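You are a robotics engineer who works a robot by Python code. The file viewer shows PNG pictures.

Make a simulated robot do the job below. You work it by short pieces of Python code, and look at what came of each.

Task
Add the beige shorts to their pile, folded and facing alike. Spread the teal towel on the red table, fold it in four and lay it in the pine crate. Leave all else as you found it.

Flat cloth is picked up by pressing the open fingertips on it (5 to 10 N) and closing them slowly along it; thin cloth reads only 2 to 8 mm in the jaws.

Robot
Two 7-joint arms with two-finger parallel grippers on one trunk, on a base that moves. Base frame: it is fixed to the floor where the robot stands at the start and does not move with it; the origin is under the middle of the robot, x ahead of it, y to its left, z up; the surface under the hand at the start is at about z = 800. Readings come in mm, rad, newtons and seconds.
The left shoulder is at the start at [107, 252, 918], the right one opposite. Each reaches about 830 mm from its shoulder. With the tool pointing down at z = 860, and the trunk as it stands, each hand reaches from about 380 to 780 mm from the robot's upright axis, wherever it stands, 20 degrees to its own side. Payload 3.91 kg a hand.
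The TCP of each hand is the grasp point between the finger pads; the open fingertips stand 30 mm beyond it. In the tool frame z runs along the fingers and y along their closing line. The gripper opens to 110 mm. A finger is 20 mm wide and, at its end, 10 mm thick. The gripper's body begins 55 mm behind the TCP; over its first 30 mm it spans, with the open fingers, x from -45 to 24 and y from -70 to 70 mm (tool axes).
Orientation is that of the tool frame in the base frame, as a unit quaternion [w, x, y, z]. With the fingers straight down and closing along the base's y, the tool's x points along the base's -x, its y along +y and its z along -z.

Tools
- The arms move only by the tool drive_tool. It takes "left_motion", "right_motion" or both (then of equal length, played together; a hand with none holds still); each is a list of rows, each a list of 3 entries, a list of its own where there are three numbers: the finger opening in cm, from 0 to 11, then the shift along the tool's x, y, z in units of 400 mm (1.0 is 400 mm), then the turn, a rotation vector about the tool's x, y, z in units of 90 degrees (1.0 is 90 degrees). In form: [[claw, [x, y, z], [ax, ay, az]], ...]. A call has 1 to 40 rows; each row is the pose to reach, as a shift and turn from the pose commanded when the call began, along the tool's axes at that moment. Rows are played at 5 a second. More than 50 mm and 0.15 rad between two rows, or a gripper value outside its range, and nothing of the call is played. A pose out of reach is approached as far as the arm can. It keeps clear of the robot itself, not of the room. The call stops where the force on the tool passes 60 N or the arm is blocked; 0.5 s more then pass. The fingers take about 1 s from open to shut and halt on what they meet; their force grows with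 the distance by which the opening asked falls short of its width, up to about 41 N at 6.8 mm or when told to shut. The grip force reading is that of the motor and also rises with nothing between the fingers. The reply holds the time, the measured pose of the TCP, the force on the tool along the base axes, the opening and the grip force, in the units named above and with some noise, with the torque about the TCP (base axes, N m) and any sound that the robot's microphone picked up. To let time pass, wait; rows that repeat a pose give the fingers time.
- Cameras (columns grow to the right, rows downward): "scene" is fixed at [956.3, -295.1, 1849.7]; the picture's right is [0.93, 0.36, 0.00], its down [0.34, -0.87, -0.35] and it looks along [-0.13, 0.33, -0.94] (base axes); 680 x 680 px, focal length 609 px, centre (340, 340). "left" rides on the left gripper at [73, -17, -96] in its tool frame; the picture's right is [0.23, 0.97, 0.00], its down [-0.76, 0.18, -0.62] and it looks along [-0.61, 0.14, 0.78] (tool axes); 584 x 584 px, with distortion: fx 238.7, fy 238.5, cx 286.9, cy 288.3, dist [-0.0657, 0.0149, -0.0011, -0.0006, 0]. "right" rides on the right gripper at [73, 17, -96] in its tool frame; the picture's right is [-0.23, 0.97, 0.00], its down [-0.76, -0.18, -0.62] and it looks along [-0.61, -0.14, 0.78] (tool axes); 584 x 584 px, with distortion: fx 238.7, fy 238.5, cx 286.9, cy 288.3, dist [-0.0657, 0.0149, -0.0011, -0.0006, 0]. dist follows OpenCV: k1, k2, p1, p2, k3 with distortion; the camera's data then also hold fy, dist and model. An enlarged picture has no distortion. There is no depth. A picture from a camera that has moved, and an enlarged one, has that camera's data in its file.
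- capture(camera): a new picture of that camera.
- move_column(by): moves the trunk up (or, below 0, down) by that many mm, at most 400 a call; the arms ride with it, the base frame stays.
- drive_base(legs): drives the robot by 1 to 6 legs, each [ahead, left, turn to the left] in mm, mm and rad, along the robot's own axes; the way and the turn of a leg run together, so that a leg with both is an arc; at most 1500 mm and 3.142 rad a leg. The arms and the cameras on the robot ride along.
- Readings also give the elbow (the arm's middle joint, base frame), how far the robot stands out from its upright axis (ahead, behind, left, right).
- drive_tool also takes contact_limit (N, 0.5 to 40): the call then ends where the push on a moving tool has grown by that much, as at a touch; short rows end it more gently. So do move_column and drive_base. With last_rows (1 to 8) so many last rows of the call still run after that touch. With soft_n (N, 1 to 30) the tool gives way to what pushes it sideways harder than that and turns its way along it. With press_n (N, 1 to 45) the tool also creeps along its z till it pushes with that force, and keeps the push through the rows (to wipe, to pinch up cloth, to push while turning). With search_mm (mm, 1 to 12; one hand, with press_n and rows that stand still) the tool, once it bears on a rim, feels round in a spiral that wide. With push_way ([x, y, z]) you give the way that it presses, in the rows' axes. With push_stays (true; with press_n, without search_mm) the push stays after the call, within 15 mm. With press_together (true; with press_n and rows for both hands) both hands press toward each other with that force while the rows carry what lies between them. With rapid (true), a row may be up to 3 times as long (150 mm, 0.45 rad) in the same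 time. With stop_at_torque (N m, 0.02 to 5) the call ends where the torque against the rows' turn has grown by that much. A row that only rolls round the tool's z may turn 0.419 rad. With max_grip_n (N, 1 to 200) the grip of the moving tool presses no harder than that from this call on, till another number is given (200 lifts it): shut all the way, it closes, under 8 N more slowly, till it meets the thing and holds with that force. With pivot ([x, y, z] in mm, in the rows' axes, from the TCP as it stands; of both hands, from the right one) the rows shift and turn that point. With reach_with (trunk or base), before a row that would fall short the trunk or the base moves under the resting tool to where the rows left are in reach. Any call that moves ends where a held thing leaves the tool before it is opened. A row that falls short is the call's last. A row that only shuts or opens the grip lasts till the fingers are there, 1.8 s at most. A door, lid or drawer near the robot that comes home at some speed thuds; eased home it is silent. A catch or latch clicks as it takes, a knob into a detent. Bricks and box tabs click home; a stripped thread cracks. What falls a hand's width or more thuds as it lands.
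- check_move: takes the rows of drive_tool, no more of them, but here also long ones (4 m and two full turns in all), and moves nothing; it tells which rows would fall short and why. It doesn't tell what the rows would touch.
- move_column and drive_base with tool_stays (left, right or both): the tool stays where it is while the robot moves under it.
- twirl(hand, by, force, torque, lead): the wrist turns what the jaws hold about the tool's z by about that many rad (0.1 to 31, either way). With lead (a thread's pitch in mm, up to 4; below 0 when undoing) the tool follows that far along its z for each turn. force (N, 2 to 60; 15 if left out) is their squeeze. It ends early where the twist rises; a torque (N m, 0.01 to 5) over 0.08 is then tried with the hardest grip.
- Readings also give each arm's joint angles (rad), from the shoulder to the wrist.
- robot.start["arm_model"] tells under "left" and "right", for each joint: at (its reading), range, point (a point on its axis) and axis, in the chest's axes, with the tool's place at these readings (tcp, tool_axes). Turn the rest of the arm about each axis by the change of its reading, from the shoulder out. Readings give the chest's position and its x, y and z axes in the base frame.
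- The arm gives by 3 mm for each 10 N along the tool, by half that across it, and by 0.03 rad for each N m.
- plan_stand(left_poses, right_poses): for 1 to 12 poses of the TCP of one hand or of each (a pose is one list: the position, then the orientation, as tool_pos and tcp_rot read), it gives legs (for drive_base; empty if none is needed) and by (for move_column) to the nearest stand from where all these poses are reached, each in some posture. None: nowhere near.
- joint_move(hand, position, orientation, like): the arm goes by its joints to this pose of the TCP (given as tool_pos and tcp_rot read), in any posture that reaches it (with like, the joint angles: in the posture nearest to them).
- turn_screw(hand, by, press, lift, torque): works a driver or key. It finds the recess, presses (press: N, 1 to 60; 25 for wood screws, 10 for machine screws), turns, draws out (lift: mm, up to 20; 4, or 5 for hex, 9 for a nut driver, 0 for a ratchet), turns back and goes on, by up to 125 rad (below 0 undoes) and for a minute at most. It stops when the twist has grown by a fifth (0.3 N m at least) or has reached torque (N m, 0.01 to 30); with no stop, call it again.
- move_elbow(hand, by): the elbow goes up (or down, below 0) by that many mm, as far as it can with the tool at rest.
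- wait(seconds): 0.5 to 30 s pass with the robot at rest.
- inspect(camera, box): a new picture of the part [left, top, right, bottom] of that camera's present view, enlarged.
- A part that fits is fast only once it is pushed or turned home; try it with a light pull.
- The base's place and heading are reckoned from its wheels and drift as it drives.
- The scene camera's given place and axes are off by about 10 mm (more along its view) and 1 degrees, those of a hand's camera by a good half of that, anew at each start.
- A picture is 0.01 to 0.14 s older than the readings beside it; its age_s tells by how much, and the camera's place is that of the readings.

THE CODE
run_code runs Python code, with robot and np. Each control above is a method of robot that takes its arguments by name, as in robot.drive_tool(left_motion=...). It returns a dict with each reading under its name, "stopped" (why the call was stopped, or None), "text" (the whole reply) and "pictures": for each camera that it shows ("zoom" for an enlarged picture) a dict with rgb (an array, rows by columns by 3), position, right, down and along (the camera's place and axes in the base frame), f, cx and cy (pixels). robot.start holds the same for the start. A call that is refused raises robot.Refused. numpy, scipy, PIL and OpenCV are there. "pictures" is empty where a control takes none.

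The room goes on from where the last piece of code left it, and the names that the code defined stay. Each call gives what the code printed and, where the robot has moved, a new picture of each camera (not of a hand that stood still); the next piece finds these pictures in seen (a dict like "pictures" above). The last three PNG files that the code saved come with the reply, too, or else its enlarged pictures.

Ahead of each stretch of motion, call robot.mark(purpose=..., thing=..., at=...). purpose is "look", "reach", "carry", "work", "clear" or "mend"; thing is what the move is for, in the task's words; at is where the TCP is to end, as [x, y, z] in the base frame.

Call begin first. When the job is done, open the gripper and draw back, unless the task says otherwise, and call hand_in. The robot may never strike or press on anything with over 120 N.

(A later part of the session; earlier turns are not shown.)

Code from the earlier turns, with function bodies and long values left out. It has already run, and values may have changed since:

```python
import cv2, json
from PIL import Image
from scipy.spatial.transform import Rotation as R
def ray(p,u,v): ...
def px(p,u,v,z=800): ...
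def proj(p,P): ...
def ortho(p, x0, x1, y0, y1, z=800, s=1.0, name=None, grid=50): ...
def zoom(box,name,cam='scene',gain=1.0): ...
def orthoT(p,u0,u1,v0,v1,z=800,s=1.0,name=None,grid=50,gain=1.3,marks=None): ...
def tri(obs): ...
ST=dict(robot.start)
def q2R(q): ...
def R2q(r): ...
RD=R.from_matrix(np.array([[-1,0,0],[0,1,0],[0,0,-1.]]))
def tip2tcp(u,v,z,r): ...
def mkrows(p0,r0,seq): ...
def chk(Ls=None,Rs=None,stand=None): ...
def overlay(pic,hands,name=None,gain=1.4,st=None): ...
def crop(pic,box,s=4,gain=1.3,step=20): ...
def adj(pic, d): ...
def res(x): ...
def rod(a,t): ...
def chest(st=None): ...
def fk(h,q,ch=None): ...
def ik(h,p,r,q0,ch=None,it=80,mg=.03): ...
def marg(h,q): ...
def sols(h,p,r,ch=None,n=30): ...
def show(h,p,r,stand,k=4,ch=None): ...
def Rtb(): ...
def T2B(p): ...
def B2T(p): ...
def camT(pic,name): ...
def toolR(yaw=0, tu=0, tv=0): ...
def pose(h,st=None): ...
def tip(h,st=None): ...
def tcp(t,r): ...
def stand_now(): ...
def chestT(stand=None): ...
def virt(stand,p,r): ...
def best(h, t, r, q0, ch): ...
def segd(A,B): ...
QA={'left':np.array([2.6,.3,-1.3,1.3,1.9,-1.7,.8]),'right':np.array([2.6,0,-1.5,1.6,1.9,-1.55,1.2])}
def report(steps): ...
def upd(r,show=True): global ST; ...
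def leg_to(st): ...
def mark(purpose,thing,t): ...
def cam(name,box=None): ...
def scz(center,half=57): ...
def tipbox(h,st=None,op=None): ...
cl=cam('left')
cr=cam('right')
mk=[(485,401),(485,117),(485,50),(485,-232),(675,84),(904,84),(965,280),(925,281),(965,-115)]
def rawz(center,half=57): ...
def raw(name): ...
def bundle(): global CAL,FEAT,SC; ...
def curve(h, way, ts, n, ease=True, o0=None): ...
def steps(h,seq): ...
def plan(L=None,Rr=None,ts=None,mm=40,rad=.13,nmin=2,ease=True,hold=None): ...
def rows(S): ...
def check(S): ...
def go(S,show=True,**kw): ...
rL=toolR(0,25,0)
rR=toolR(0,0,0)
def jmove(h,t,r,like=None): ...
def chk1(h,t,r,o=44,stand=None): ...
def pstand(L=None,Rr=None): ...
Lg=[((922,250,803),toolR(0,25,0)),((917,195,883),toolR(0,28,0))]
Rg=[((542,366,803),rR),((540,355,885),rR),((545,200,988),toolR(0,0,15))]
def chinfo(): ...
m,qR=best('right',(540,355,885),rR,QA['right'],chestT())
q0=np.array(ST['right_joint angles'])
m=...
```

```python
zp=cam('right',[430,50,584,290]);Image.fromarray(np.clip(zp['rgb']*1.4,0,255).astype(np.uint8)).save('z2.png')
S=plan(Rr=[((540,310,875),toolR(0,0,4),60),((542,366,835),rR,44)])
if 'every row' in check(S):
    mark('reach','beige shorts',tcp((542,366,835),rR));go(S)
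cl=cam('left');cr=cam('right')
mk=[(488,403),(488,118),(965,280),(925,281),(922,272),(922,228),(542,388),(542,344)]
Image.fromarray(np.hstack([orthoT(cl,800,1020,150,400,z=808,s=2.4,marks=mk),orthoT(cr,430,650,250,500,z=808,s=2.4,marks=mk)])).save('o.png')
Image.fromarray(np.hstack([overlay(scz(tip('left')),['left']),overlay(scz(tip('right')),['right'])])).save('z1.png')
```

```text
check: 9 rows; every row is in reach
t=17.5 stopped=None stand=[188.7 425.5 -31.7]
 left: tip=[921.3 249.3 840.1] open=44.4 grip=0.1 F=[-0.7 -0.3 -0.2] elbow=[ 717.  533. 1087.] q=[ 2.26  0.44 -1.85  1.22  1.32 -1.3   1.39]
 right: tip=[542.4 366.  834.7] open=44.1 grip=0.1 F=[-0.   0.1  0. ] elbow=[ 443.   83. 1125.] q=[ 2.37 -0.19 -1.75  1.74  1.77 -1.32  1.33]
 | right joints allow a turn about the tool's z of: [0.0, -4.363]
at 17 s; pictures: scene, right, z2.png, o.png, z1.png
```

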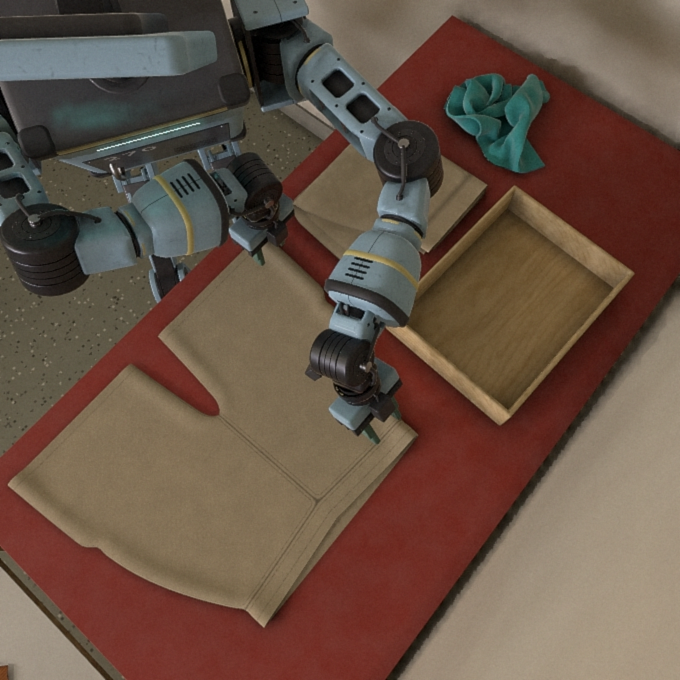

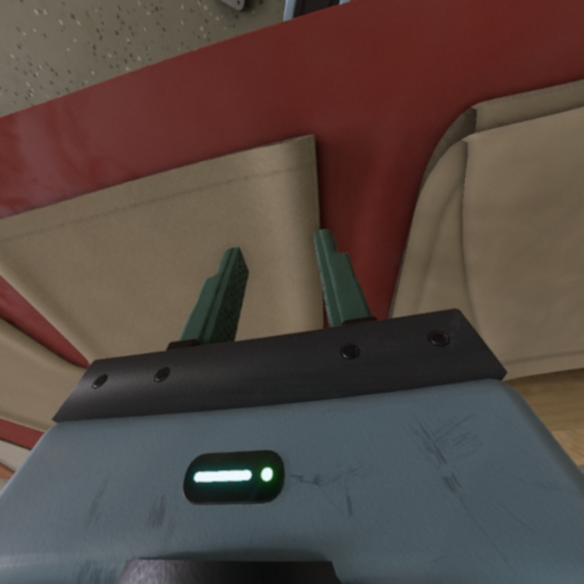

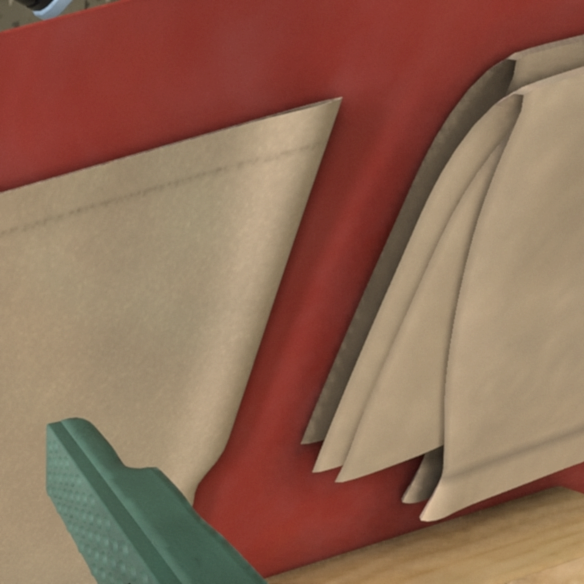

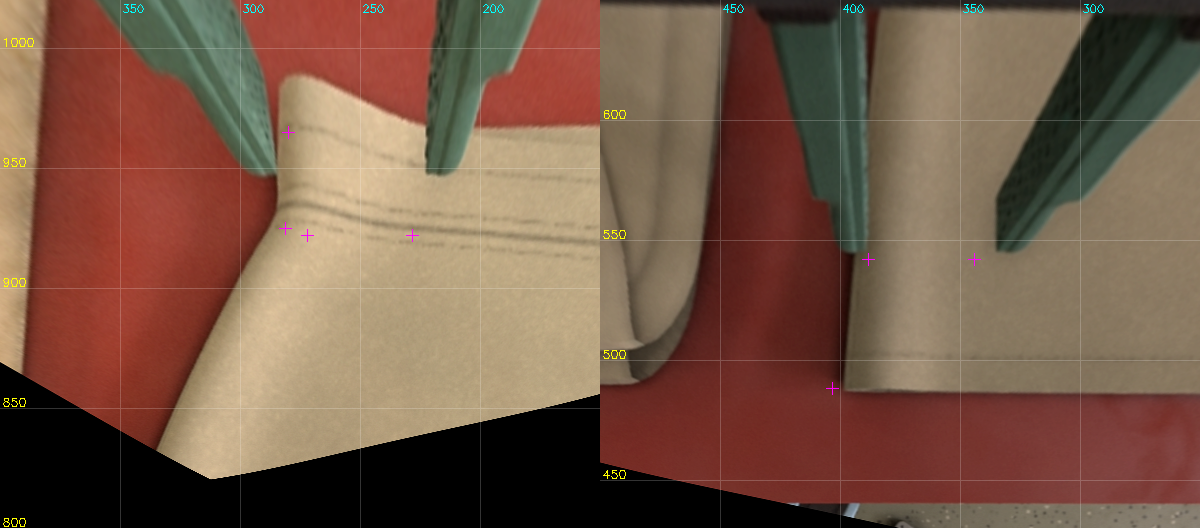

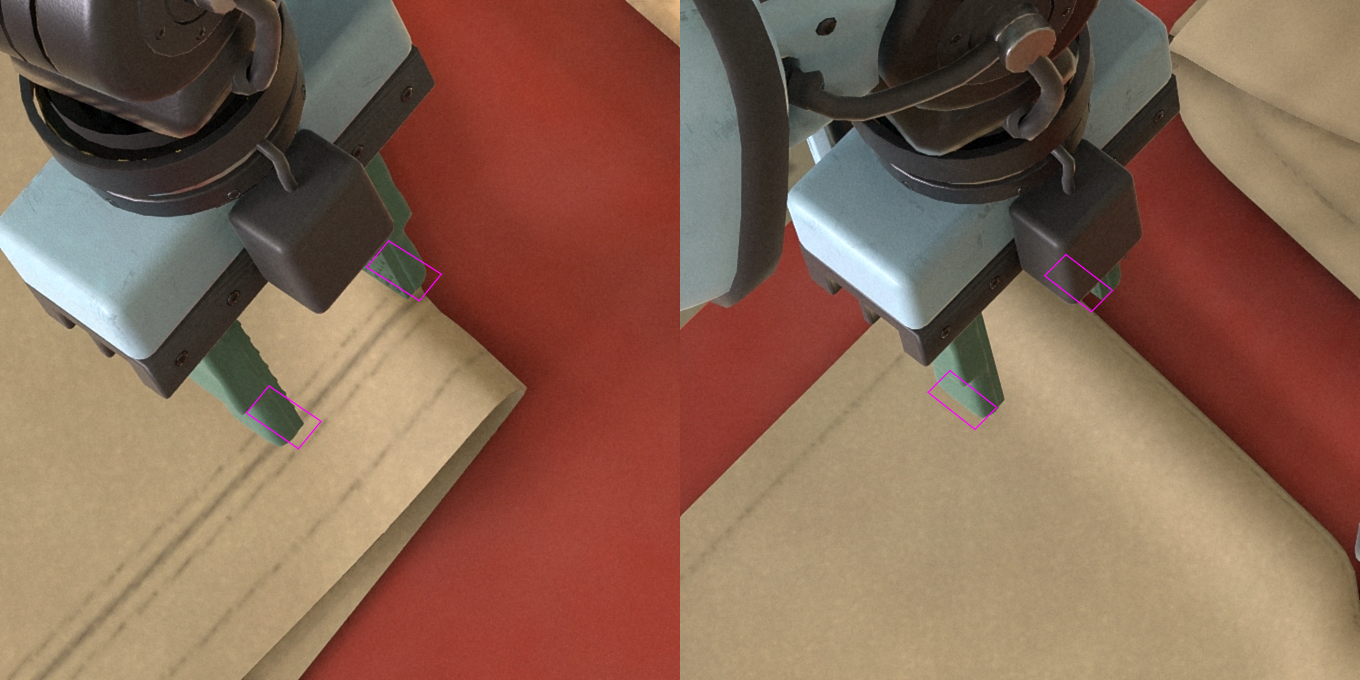

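```python
def pinch(hs,shift={},n=8,wait=5,force=7):
    # press, then shut slowly; shift: how far the hand goes along the table while it shuts
    S={}
    for h in hs:
        p,r=pose(h);o=ST[h+'_opening'];d=np.array(shift.get(h,(0,0,0)),float)
        os=list(np.linspace(o,12,n)[1:])+[0]
        S[h]=[(p,r,o)]*wait+[(p+d*min(1,(o-x)/(o-4)),r,x) for x in os]+[(p+d,r,0)]*2
    return go(S,press_n=force)
mark('reach','beige shorts',tcp((922,249,806),rL))
go(plan(L=[((922,249,808),rL,44.4)],Rr=[((542,362,804),rR,44.1)],mm=14))
mark('work','beige shorts',tcp((922,232,804),rL))
pinch(['left','right'],{'left':(0,-17,0),'right':(0,-17,0)})
Image.fromarray(np.hstack([scz(tip('left'))['rgb'],scz(tip('right'))['rgb']])).save('z1.png')
```

```text
t=18.4 stopped=None stand=[188.7 425.5 -31.7]
 left: tip=[922.2 249.2 810.3] open=44.4 grip=0.1 F=[-0.1  0.4  3.7] elbow=[ 718.  530. 1070.] q=[ 2.21  0.43 -1.86  1.2   1.28 -1.26  1.41]
 right: tip=[541.7 362.5 804. ] open=44.1 grip=0.2 F=[-0.3 -0.   0.3] elbow=[ 446.   81. 1108.] q=[ 2.32 -0.19 -1.8   1.74  1.71 -1.28  1.34]
 | left joints allow a turn about the tool's z of: [4.363, -1.571] | right joints allow a turn about the tool's z of: [0.524, -4.363]
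t=21.6 stopped=None stand=[188.7 425.5 -31.7]
 left: tip=[922.1 233.  810.9] open=6.1 grip=22.7 F=[-1.3  1.7  8.1] elbow=[ 714.  514. 1066.] q=[ 2.2   0.38 -1.84  1.13  1.28 -1.26  1.4 ]
 right: tip=[541.9 346.8 801.7] open=6.7 grip=24.6 F=[1.5 1.7 7.2] elbow=[ 441.   66. 1106.] q=[ 2.32 -0.14 -1.81  1.77  1.7  -1.27  1.32]
 | left joints allow a turn about the tool's z of: [4.363, -1.571] | right joints allow a turn about the tool's z of: [1.571, -4.189]
at 22 s; pictures: scene, right, left, z1.png
```

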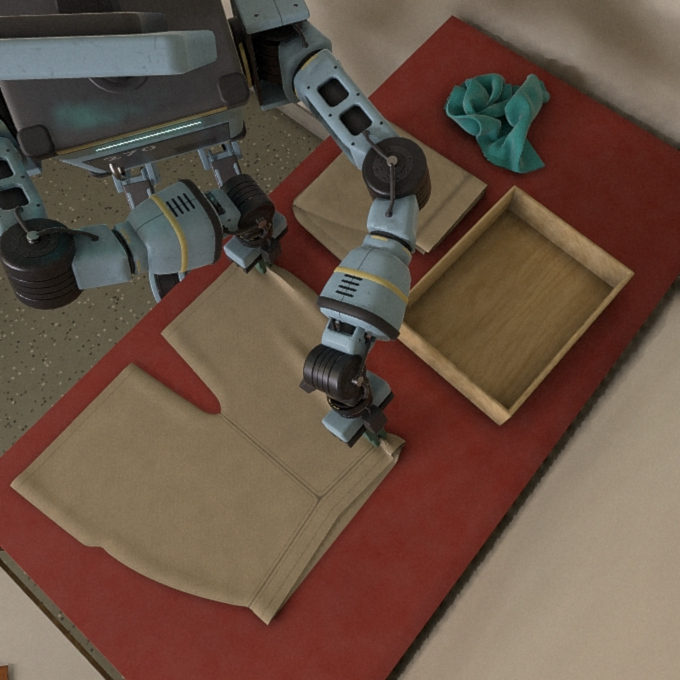

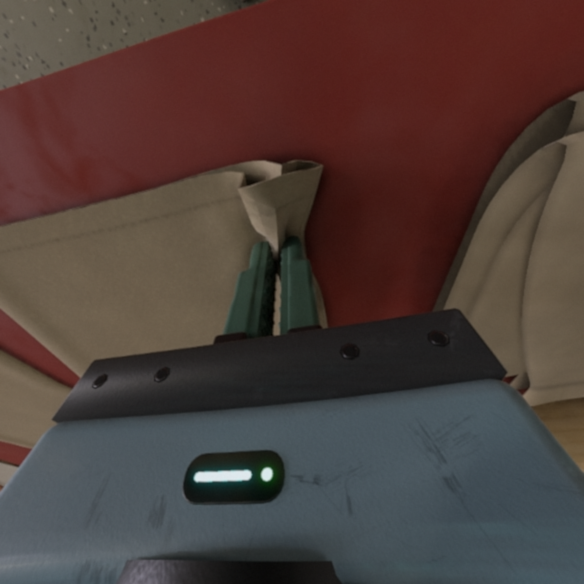

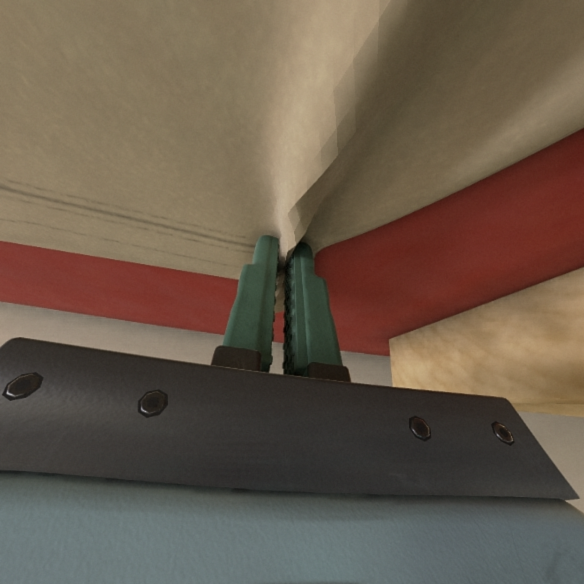

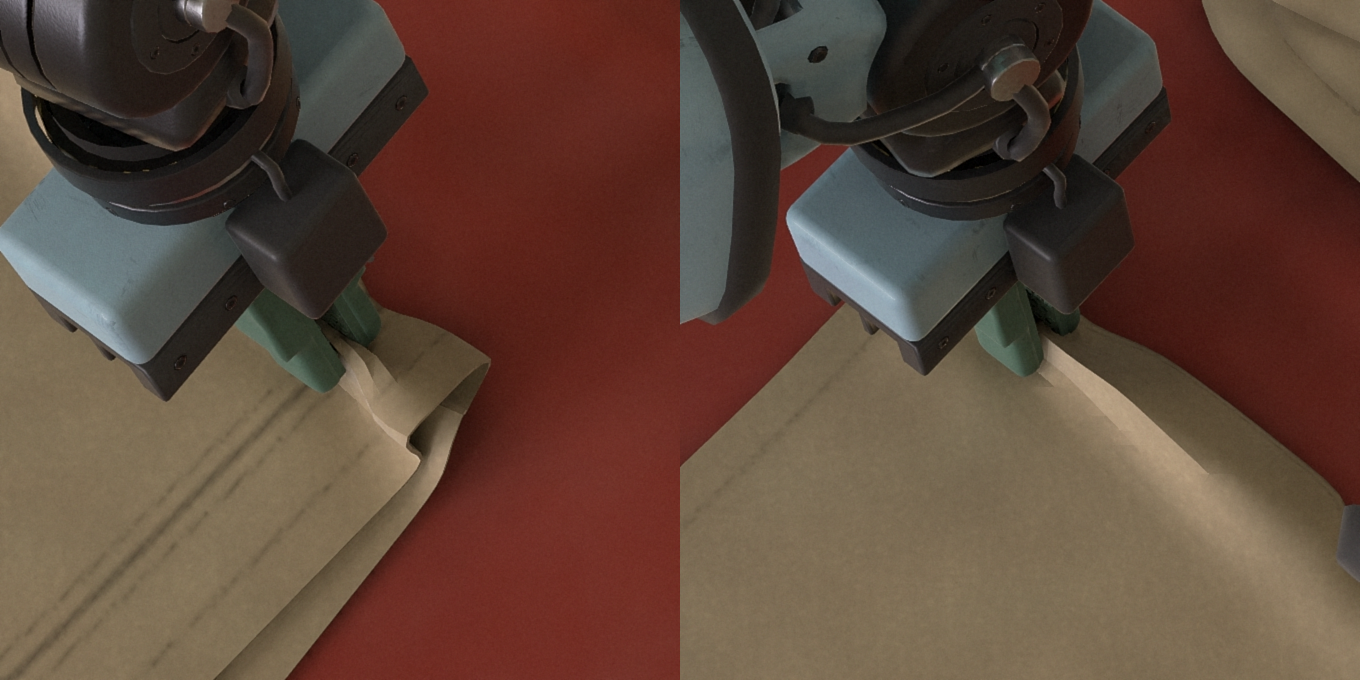

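```python
S=plan(L=[((921,220,845),toolR(0,26,0),0),((918,192,885),toolR(0,28,0),0)],Rr=[((543,295,885),toolR(0,0,6),0),((545,200,980),toolR(0,0,15),0)],mm=30)
if 'every row' in check(S):
    mark('work','beige shorts',S['left'][-1][0]);go(S)
orthoT(cam('scene'),400,1100,-330,560,z=803,s=1.1,name='o.png');
```

```text
check: 10 rows; every row is in reach
t=24.1 stopped=None stand=[188.7 425.5 -31.7]
 left: tip=[918.7 191.4 881.4] open=4.6 grip=40.9 F=[-1.4 -0.2 -0.6] elbow=[ 700.  477. 1094.] q=[ 2.28  0.26 -1.78  1.01  1.31 -1.37  1.35]
 right: tip=[544.6 198.7 977.5] open=4.1 grip=41.1 F=[-0.1  0.4 -0.4] elbow=[ 332.  -78. 1151.] q=[ 2.44  0.4  -1.51  1.83  2.04 -1.47  0.9 ]
 | left joints allow a turn about the tool's z of: [4.363, -1.745] | right joints allow a turn about the tool's z of: [2.443, -4.014]
at 24 s; pictures: scene, right, left, o.png
```

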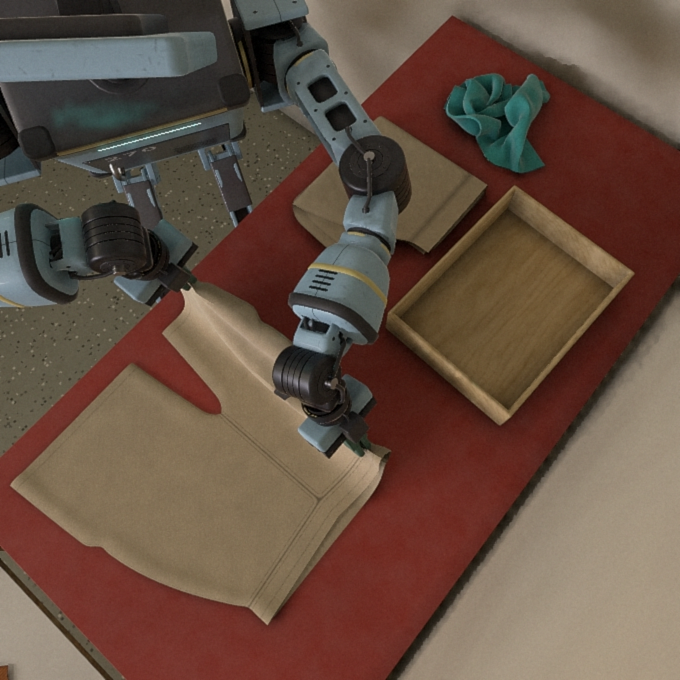

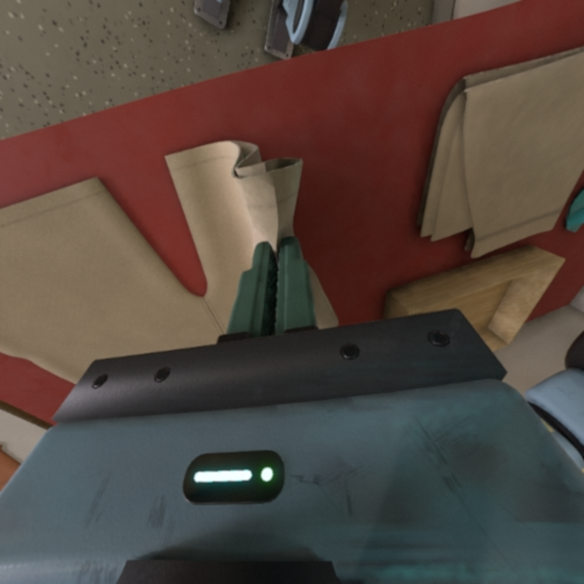

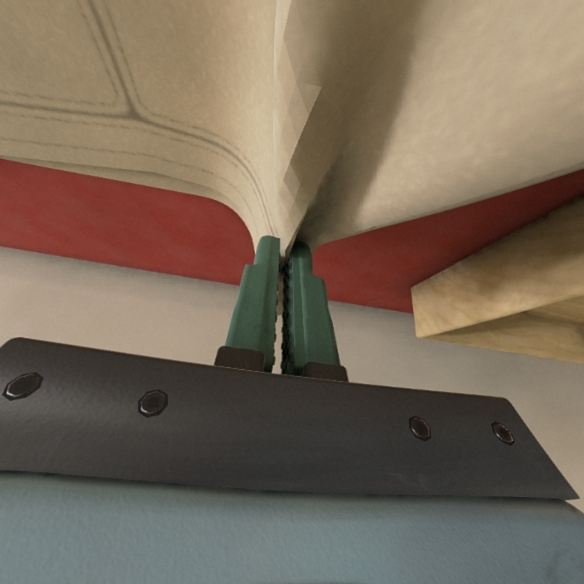

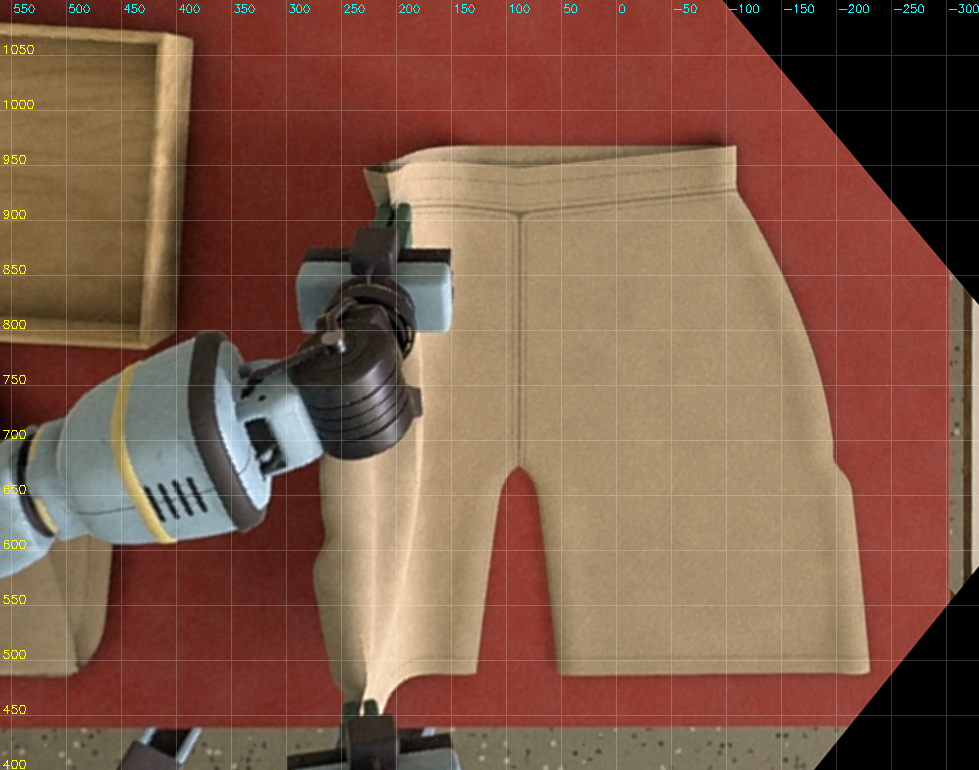

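```python
s=stand_now();s2=(s[0],s[1]-215,s[2])
for h,t,r in [('left',(921,-57,815),toolR(0,28,30)),('left',(921,-110,850),toolR(0,28,15)),('left',(921,-57,815),toolR(0,32,40)),('right',(542,-170,815),toolR(0,0,42))]:
    print(h,chk1(h,t,r,0,s2)[:200])
mark('work','beige shorts',pose('left')[0]+[0,-215,0])
upd(robot.drive_base(legs=[leg_to(s2)]))
orthoT(cam('scene'),400,1100,-330,560,z=803,s=1.1,name='o.png');
Image.fromarray(np.hstack([overlay(scz(tip('left')),['left']),overlay(scz(tip('right')),['right'])])).save('z1.png')
```

```text
left left hand would fall short: row 1 (row 1: the arm is stretched; short by 38.0 mm and 0.244 rad; no clear posture reaches the last pose from here; it does with the base 100.0 mm ahead and 0.0 to the le
left left hand would fall short: row 1 (row 1: the arm is stretched; short by 46.0 mm and 0.122 rad; no clear posture reaches the last pose from here; it does with the base 100.0 mm ahead and 0.0 to the le
left left hand would fall short: row 1 (row 1: the arm is stretched; short by 46.0 mm and 0.367 rad; no clear posture reaches the last pose from here; it does with the base 100.0 mm ahead and 0.0 to the le
right every row is in reach
t=27.4 stopped=None stand=[189.1 207.9 -31.7]
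 left: tip=[916.6 -26.8 881.4] open=4.6 grip=40.9 F=[-0.9 -0.1 -0.2] elbow=[ 699.  259. 1094.] q=[ 2.28  0.26 -1.78  1.01  1.31 -1.37  1.35]
 right: tip=[542.6 -18.  977.3] open=4.1 grip=40.9 F=[ 0.5  0.2 -0.4] elbow=[ 329. -295. 1151.] q=[ 2.44  0.4  -1.51  1.83  2.04 -1.47  0.9 ]
at 28 s; pictures: scene, right, left, o.png, z1.png
```

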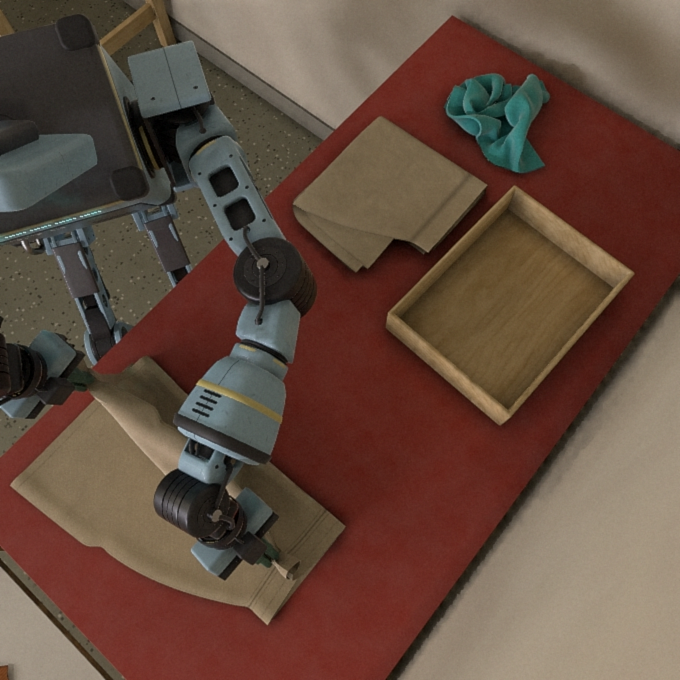

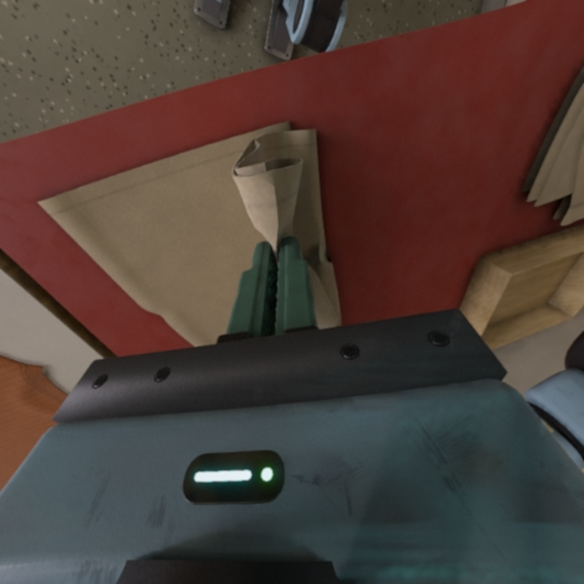

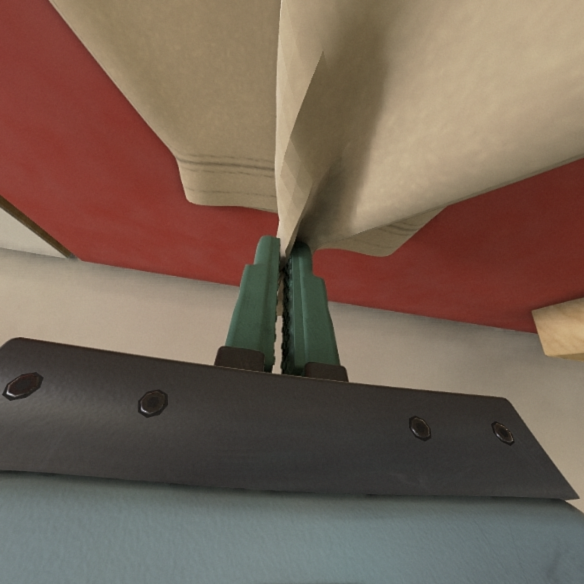

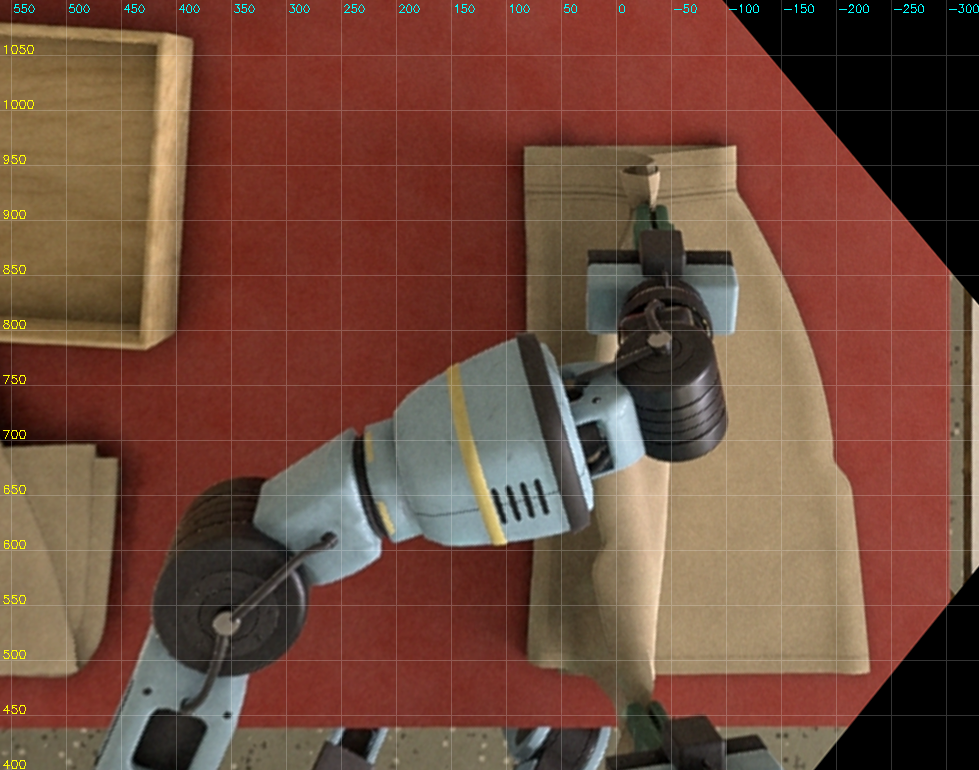

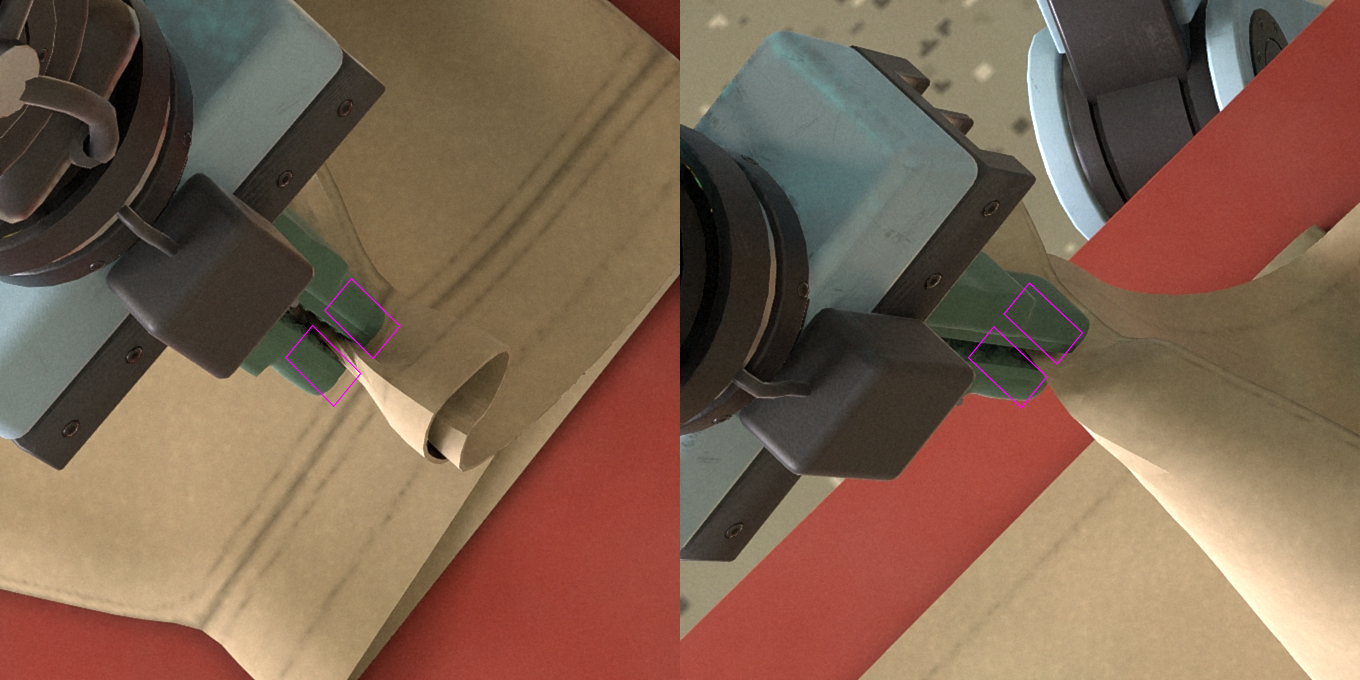

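```python
for tu,tv in [(30,12),(36,14),(30,6),(30,0)]:
    rLe=toolR(0,tu,tv)
    S=plan(L=[((919,-44,858),toolR(0,(28+tu)/2,tv/2),0),((921,-60,820),rLe,0)],Rr=[((543,-115,915),toolR(0,0,30),0),((542,-176,822),toolR(0,0,42),0)],mm=26)
    if 'every row' in check(S): break
else: raise SystemExit
mark('work','beige shorts',S['left'][-1][0]);go(S)
orthoT(cam('scene'),400,1100,-330,560,z=803,s=1.1,name='o.png');
```

```text
check: 12 rows; every row is in reach
t=30.5 stopped=None stand=[189.1 207.5 -31.7]
 left: tip=[920.4 -60.5 820.4] open=4.6 grip=40.7 F=[-1.6 -0.9  0.7] elbow=[ 628.  147. 1037.] q=[ 2.11 -0.14 -1.84  0.35  1.25 -1.36  1.07]
 right: tip=[ 542.8 -176.6  821.7] open=4.1 grip=41.3 F=[ 1.   0.7 -0.4] elbow=[ 236. -359. 1007.] q=[ 1.94  0.76 -1.49  1.52  2.16 -1.38  0.12]
 | left joints allow a turn about the tool's z of: [4.014, -1.92] | right joints allow a turn about the tool's z of: [3.316, -3.142]
at 31 s; pictures: scene, right, left, o.png
```

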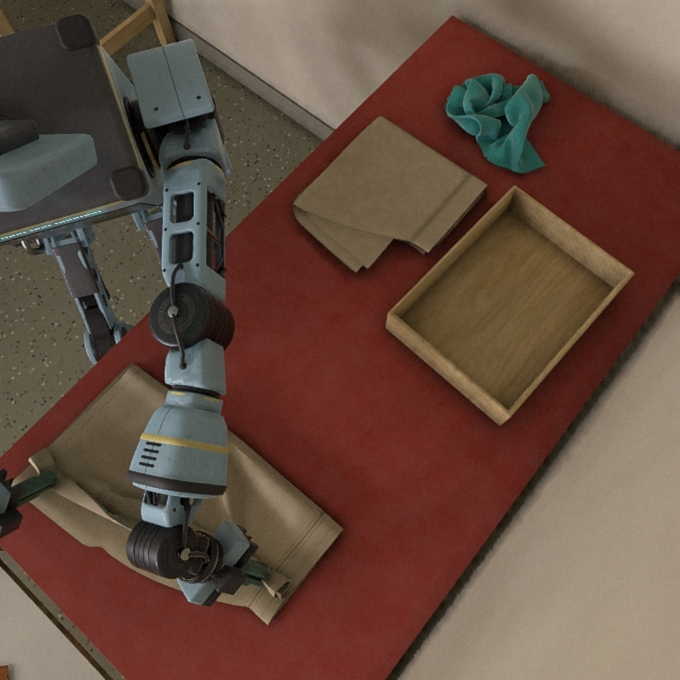

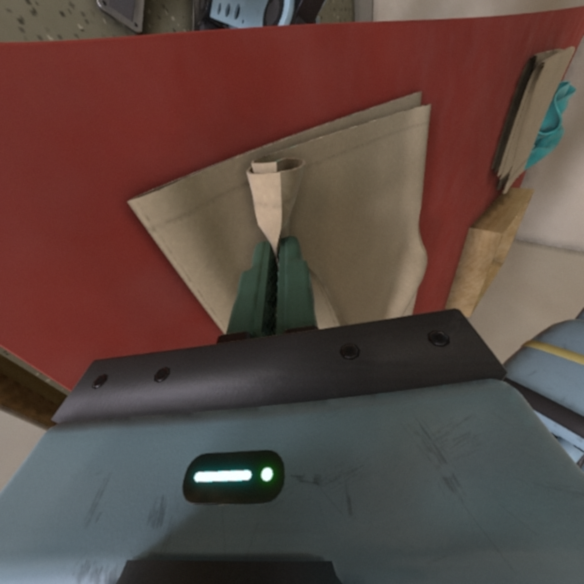

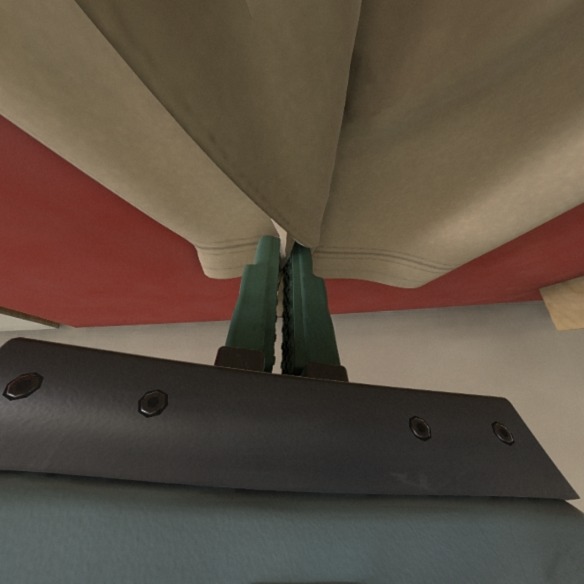

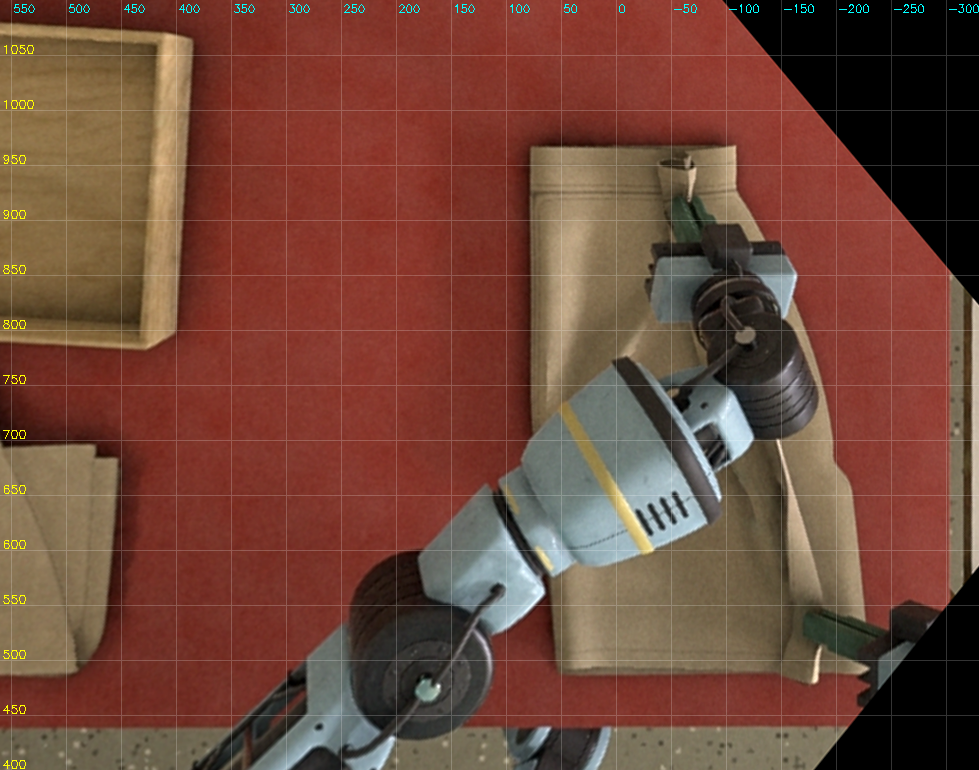

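```python
S=plan(L=[((920,-66,825),toolR(0,30,8),36),((912,-96,848),toolR(0,30,-5),46),((860,-80,905),toolR(-15,22,-8),56)],
       Rr=[((543,-186,834),toolR(0,0,42),36),((545,-228,868),toolR(0,0,36),46),((575,-235,915),toolR(25,0,22),56)],ts=[.33,.62,1],mm=24,nmin=11)
if 'every row' in check(S):
    mark('clear','beige shorts',S['left'][-1][0]);go(S)
orthoT(cam('scene'),400,1100,-330,260,z=806,s=1.3,name='o.png');
```

```text
check: 12 rows; every row is in reach
t=34.8 stopped=None stand=[189.1 207.5 -31.8]
 left: tip=[861.2 -80.9 904.5] open=56.5 grip=0.0 F=[-0.3 -0.2 -0.2] elbow=[ 690.  242. 1103.] q=[ 2.29  0.21 -1.7   1.04  1.39 -1.37  1.18]
 right: tip=[ 574.7 -234.9  914.6] open=55.1 grip=0.0 F=[-0.2 -0.2 -0.1] elbow=[ 273. -347. 1074.] q=[ 2.19  0.65 -1.46  1.39  1.97 -1.64 -0.2 ]
 | left joints allow a turn about the tool's z of: [4.189, -1.745] | right joints allow a turn about the tool's z of: [3.316, -2.793]
at 35 s; pictures: scene, right, left, o.png
```

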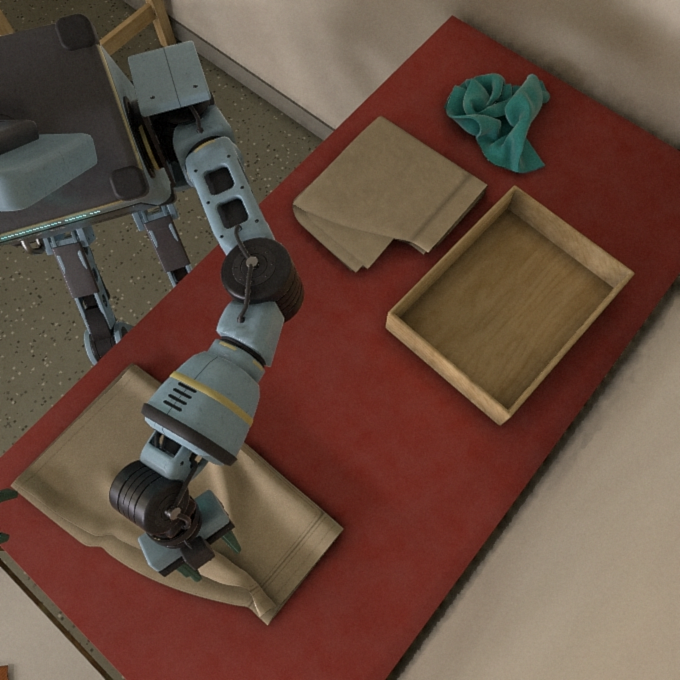

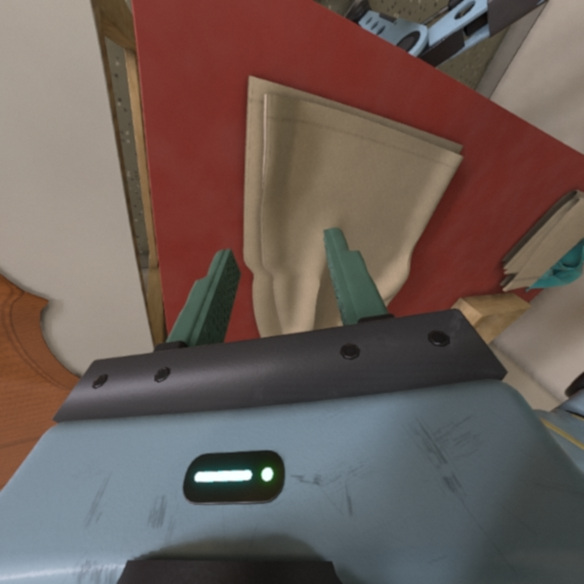

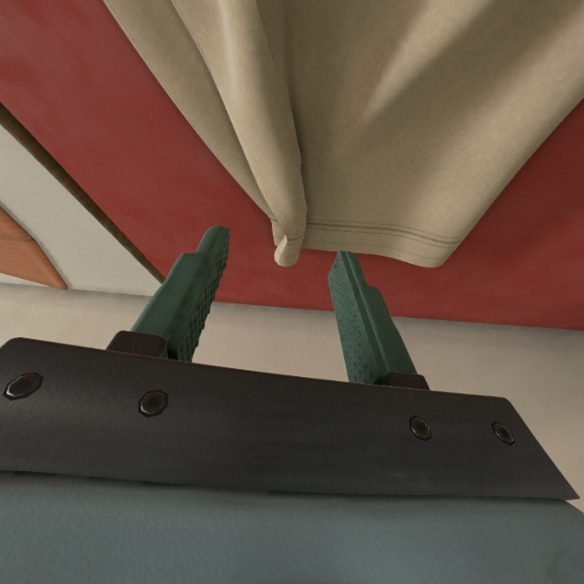

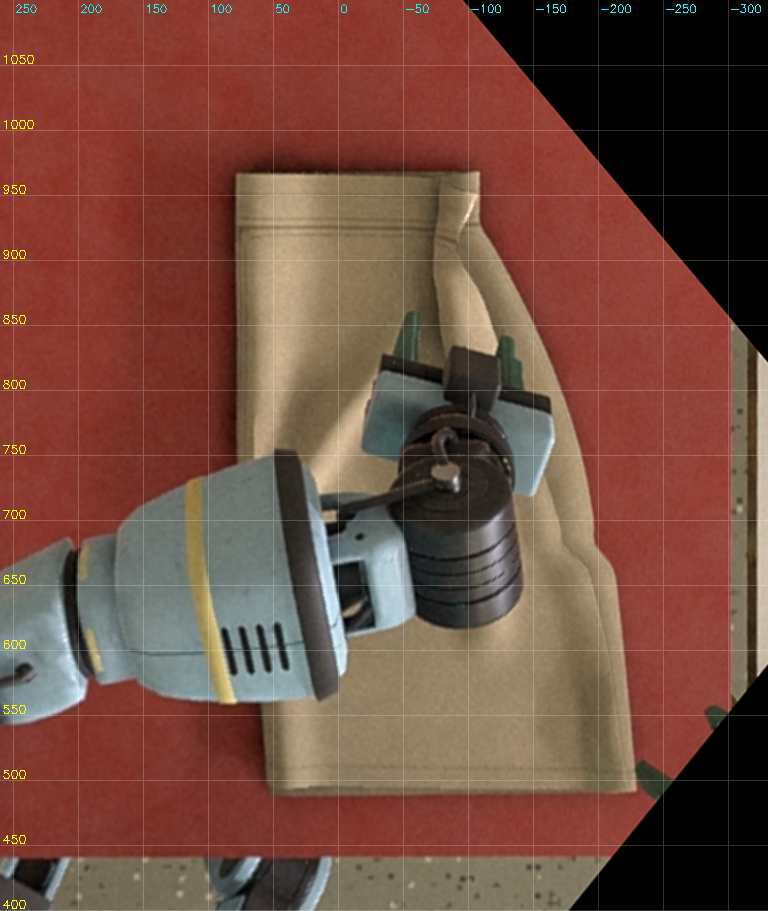

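```python
a=scz((880,-100,810),70);Image.fromarray(np.clip(a['rgb']*1.4,0,255).astype(np.uint8)).save('z1.png')
b=cam('left',[140,20,420,300]);c=cam('right',[200,130,420,350])
Image.fromarray(np.clip(np.hstack([b['rgb'],c['rgb']])*1.4,0,255).astype(np.uint8)).save('z2.png')
```

```text
at 35 s; pictures: z1.png, z2.png
```

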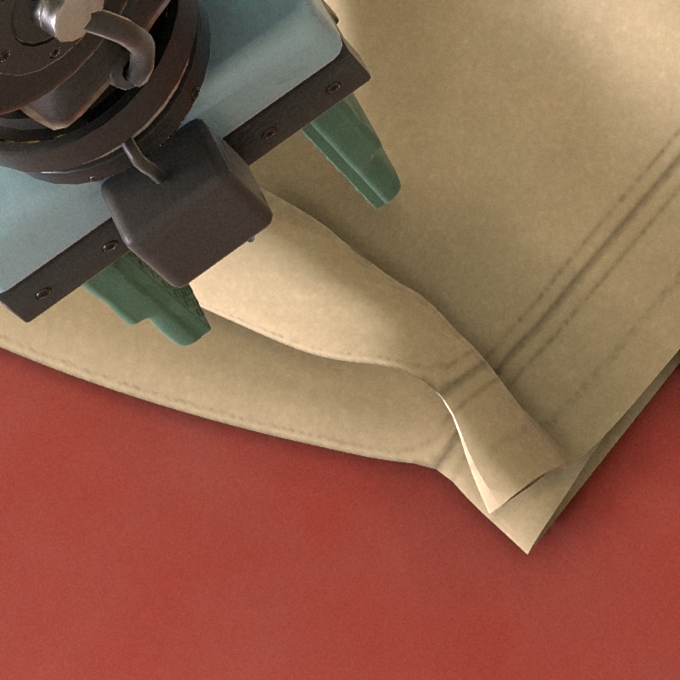

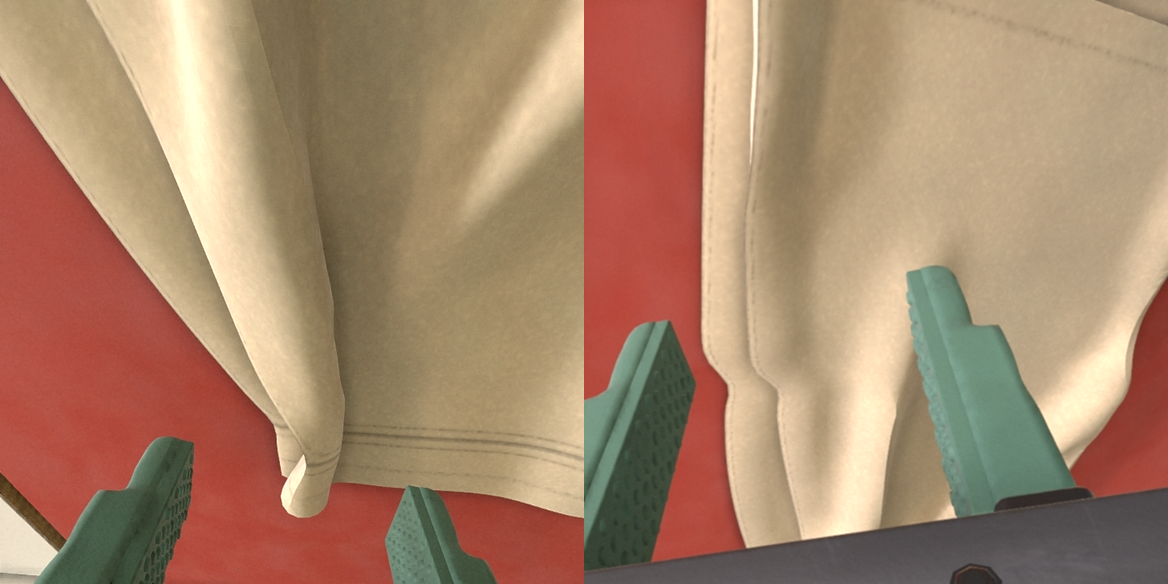

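```python
def leanR(yaw,tilt,d=None):
    # fingers lean by tilt toward table direction d (default: the hand's own forward)
    d=np.radians(yaw if d is None else d)
    return R.from_rotvec(np.radians(tilt)*np.array([np.sin(d),-np.cos(d),0]))*R.from_euler('z',np.radians(yaw))*RD
rs=leanR(-45,33)
S=plan(L=[((878,-25,850),leanR(-40,31),70),((886,-35,820),rs,70),((886,-90,819),rs,70),((884,-148,821),rs,70),((850,-150,870),leanR(-50,28),66),((770,-60,900),leanR(-65,15),60)],ts=[.17,.28,.46,.66,.8,1],mm=30,nmin=22,ease=False)
if 'every row' in check(S):
    mark('work','beige shorts',tcp((884,-148,821),rs));go(S)
orthoT(cam('scene'),400,1100,-330,260,z=806,s=1.3,name='o.png');
```

```text
check: 28 rows; every row is in reach
t=41.1 stopped=None stand=[189.1 207.5 -31.8]
 left: tip=[770.1 -59.6 900.4] open=61.5 grip=0.0 F=[-0.3 -0.1  0. ] elbow=[ 710.  300. 1103.] q=[ 2.3   0.39 -1.64  1.39  1.61 -1.34  0.43]
 right: tip=[ 574.7 -235.1  914.4] open=55.1 grip=0.0 F=[ 0.1  0.1 -0.4] elbow=[ 273. -347. 1073.] q=[ 2.19  0.65 -1.46  1.39  1.97 -1.64 -0.2 ]
 | left joints allow a turn about the tool's z of: [3.316, -2.618]
at 41 s; pictures: scene, left, o.png
```

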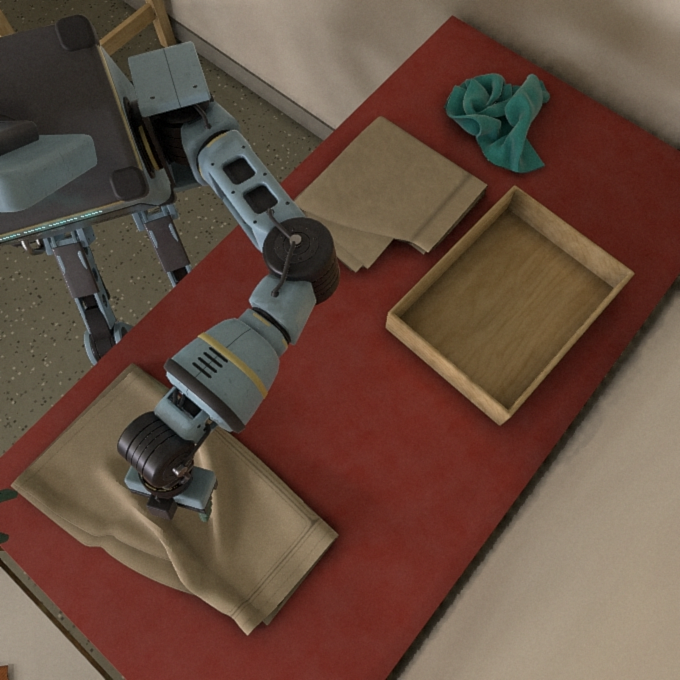

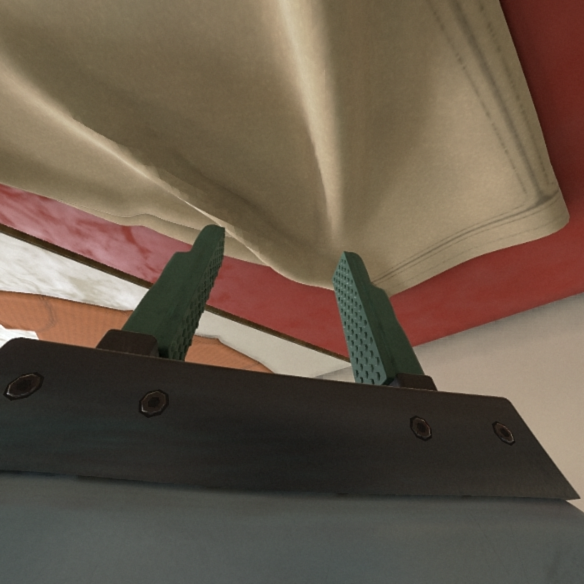

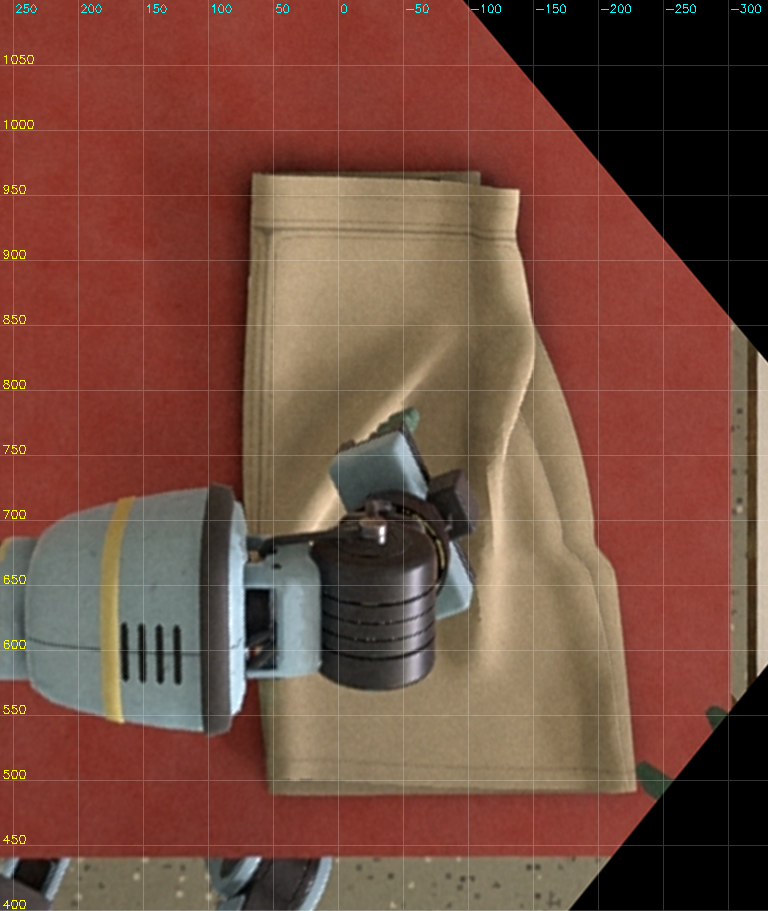

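```python
a=scz((720,-140,810),75);c=cam('right',[200,130,440,370])
Image.fromarray(np.clip(np.hstack([a['rgb'],cv2.resize(c['rgb'],(680,680))])*1.4,0,255).astype(np.uint8)).save('z1.png')
Image.fromarray(np.hstack([orthoT(scz((720,-100,810),130),560,900,-260,20,z=806,s=2),orthoT(cam('right'),560,900,-260,20,z=806,s=2)])).save('o.png')
```

```text
at 41 s; pictures: z1.png, o.png
```

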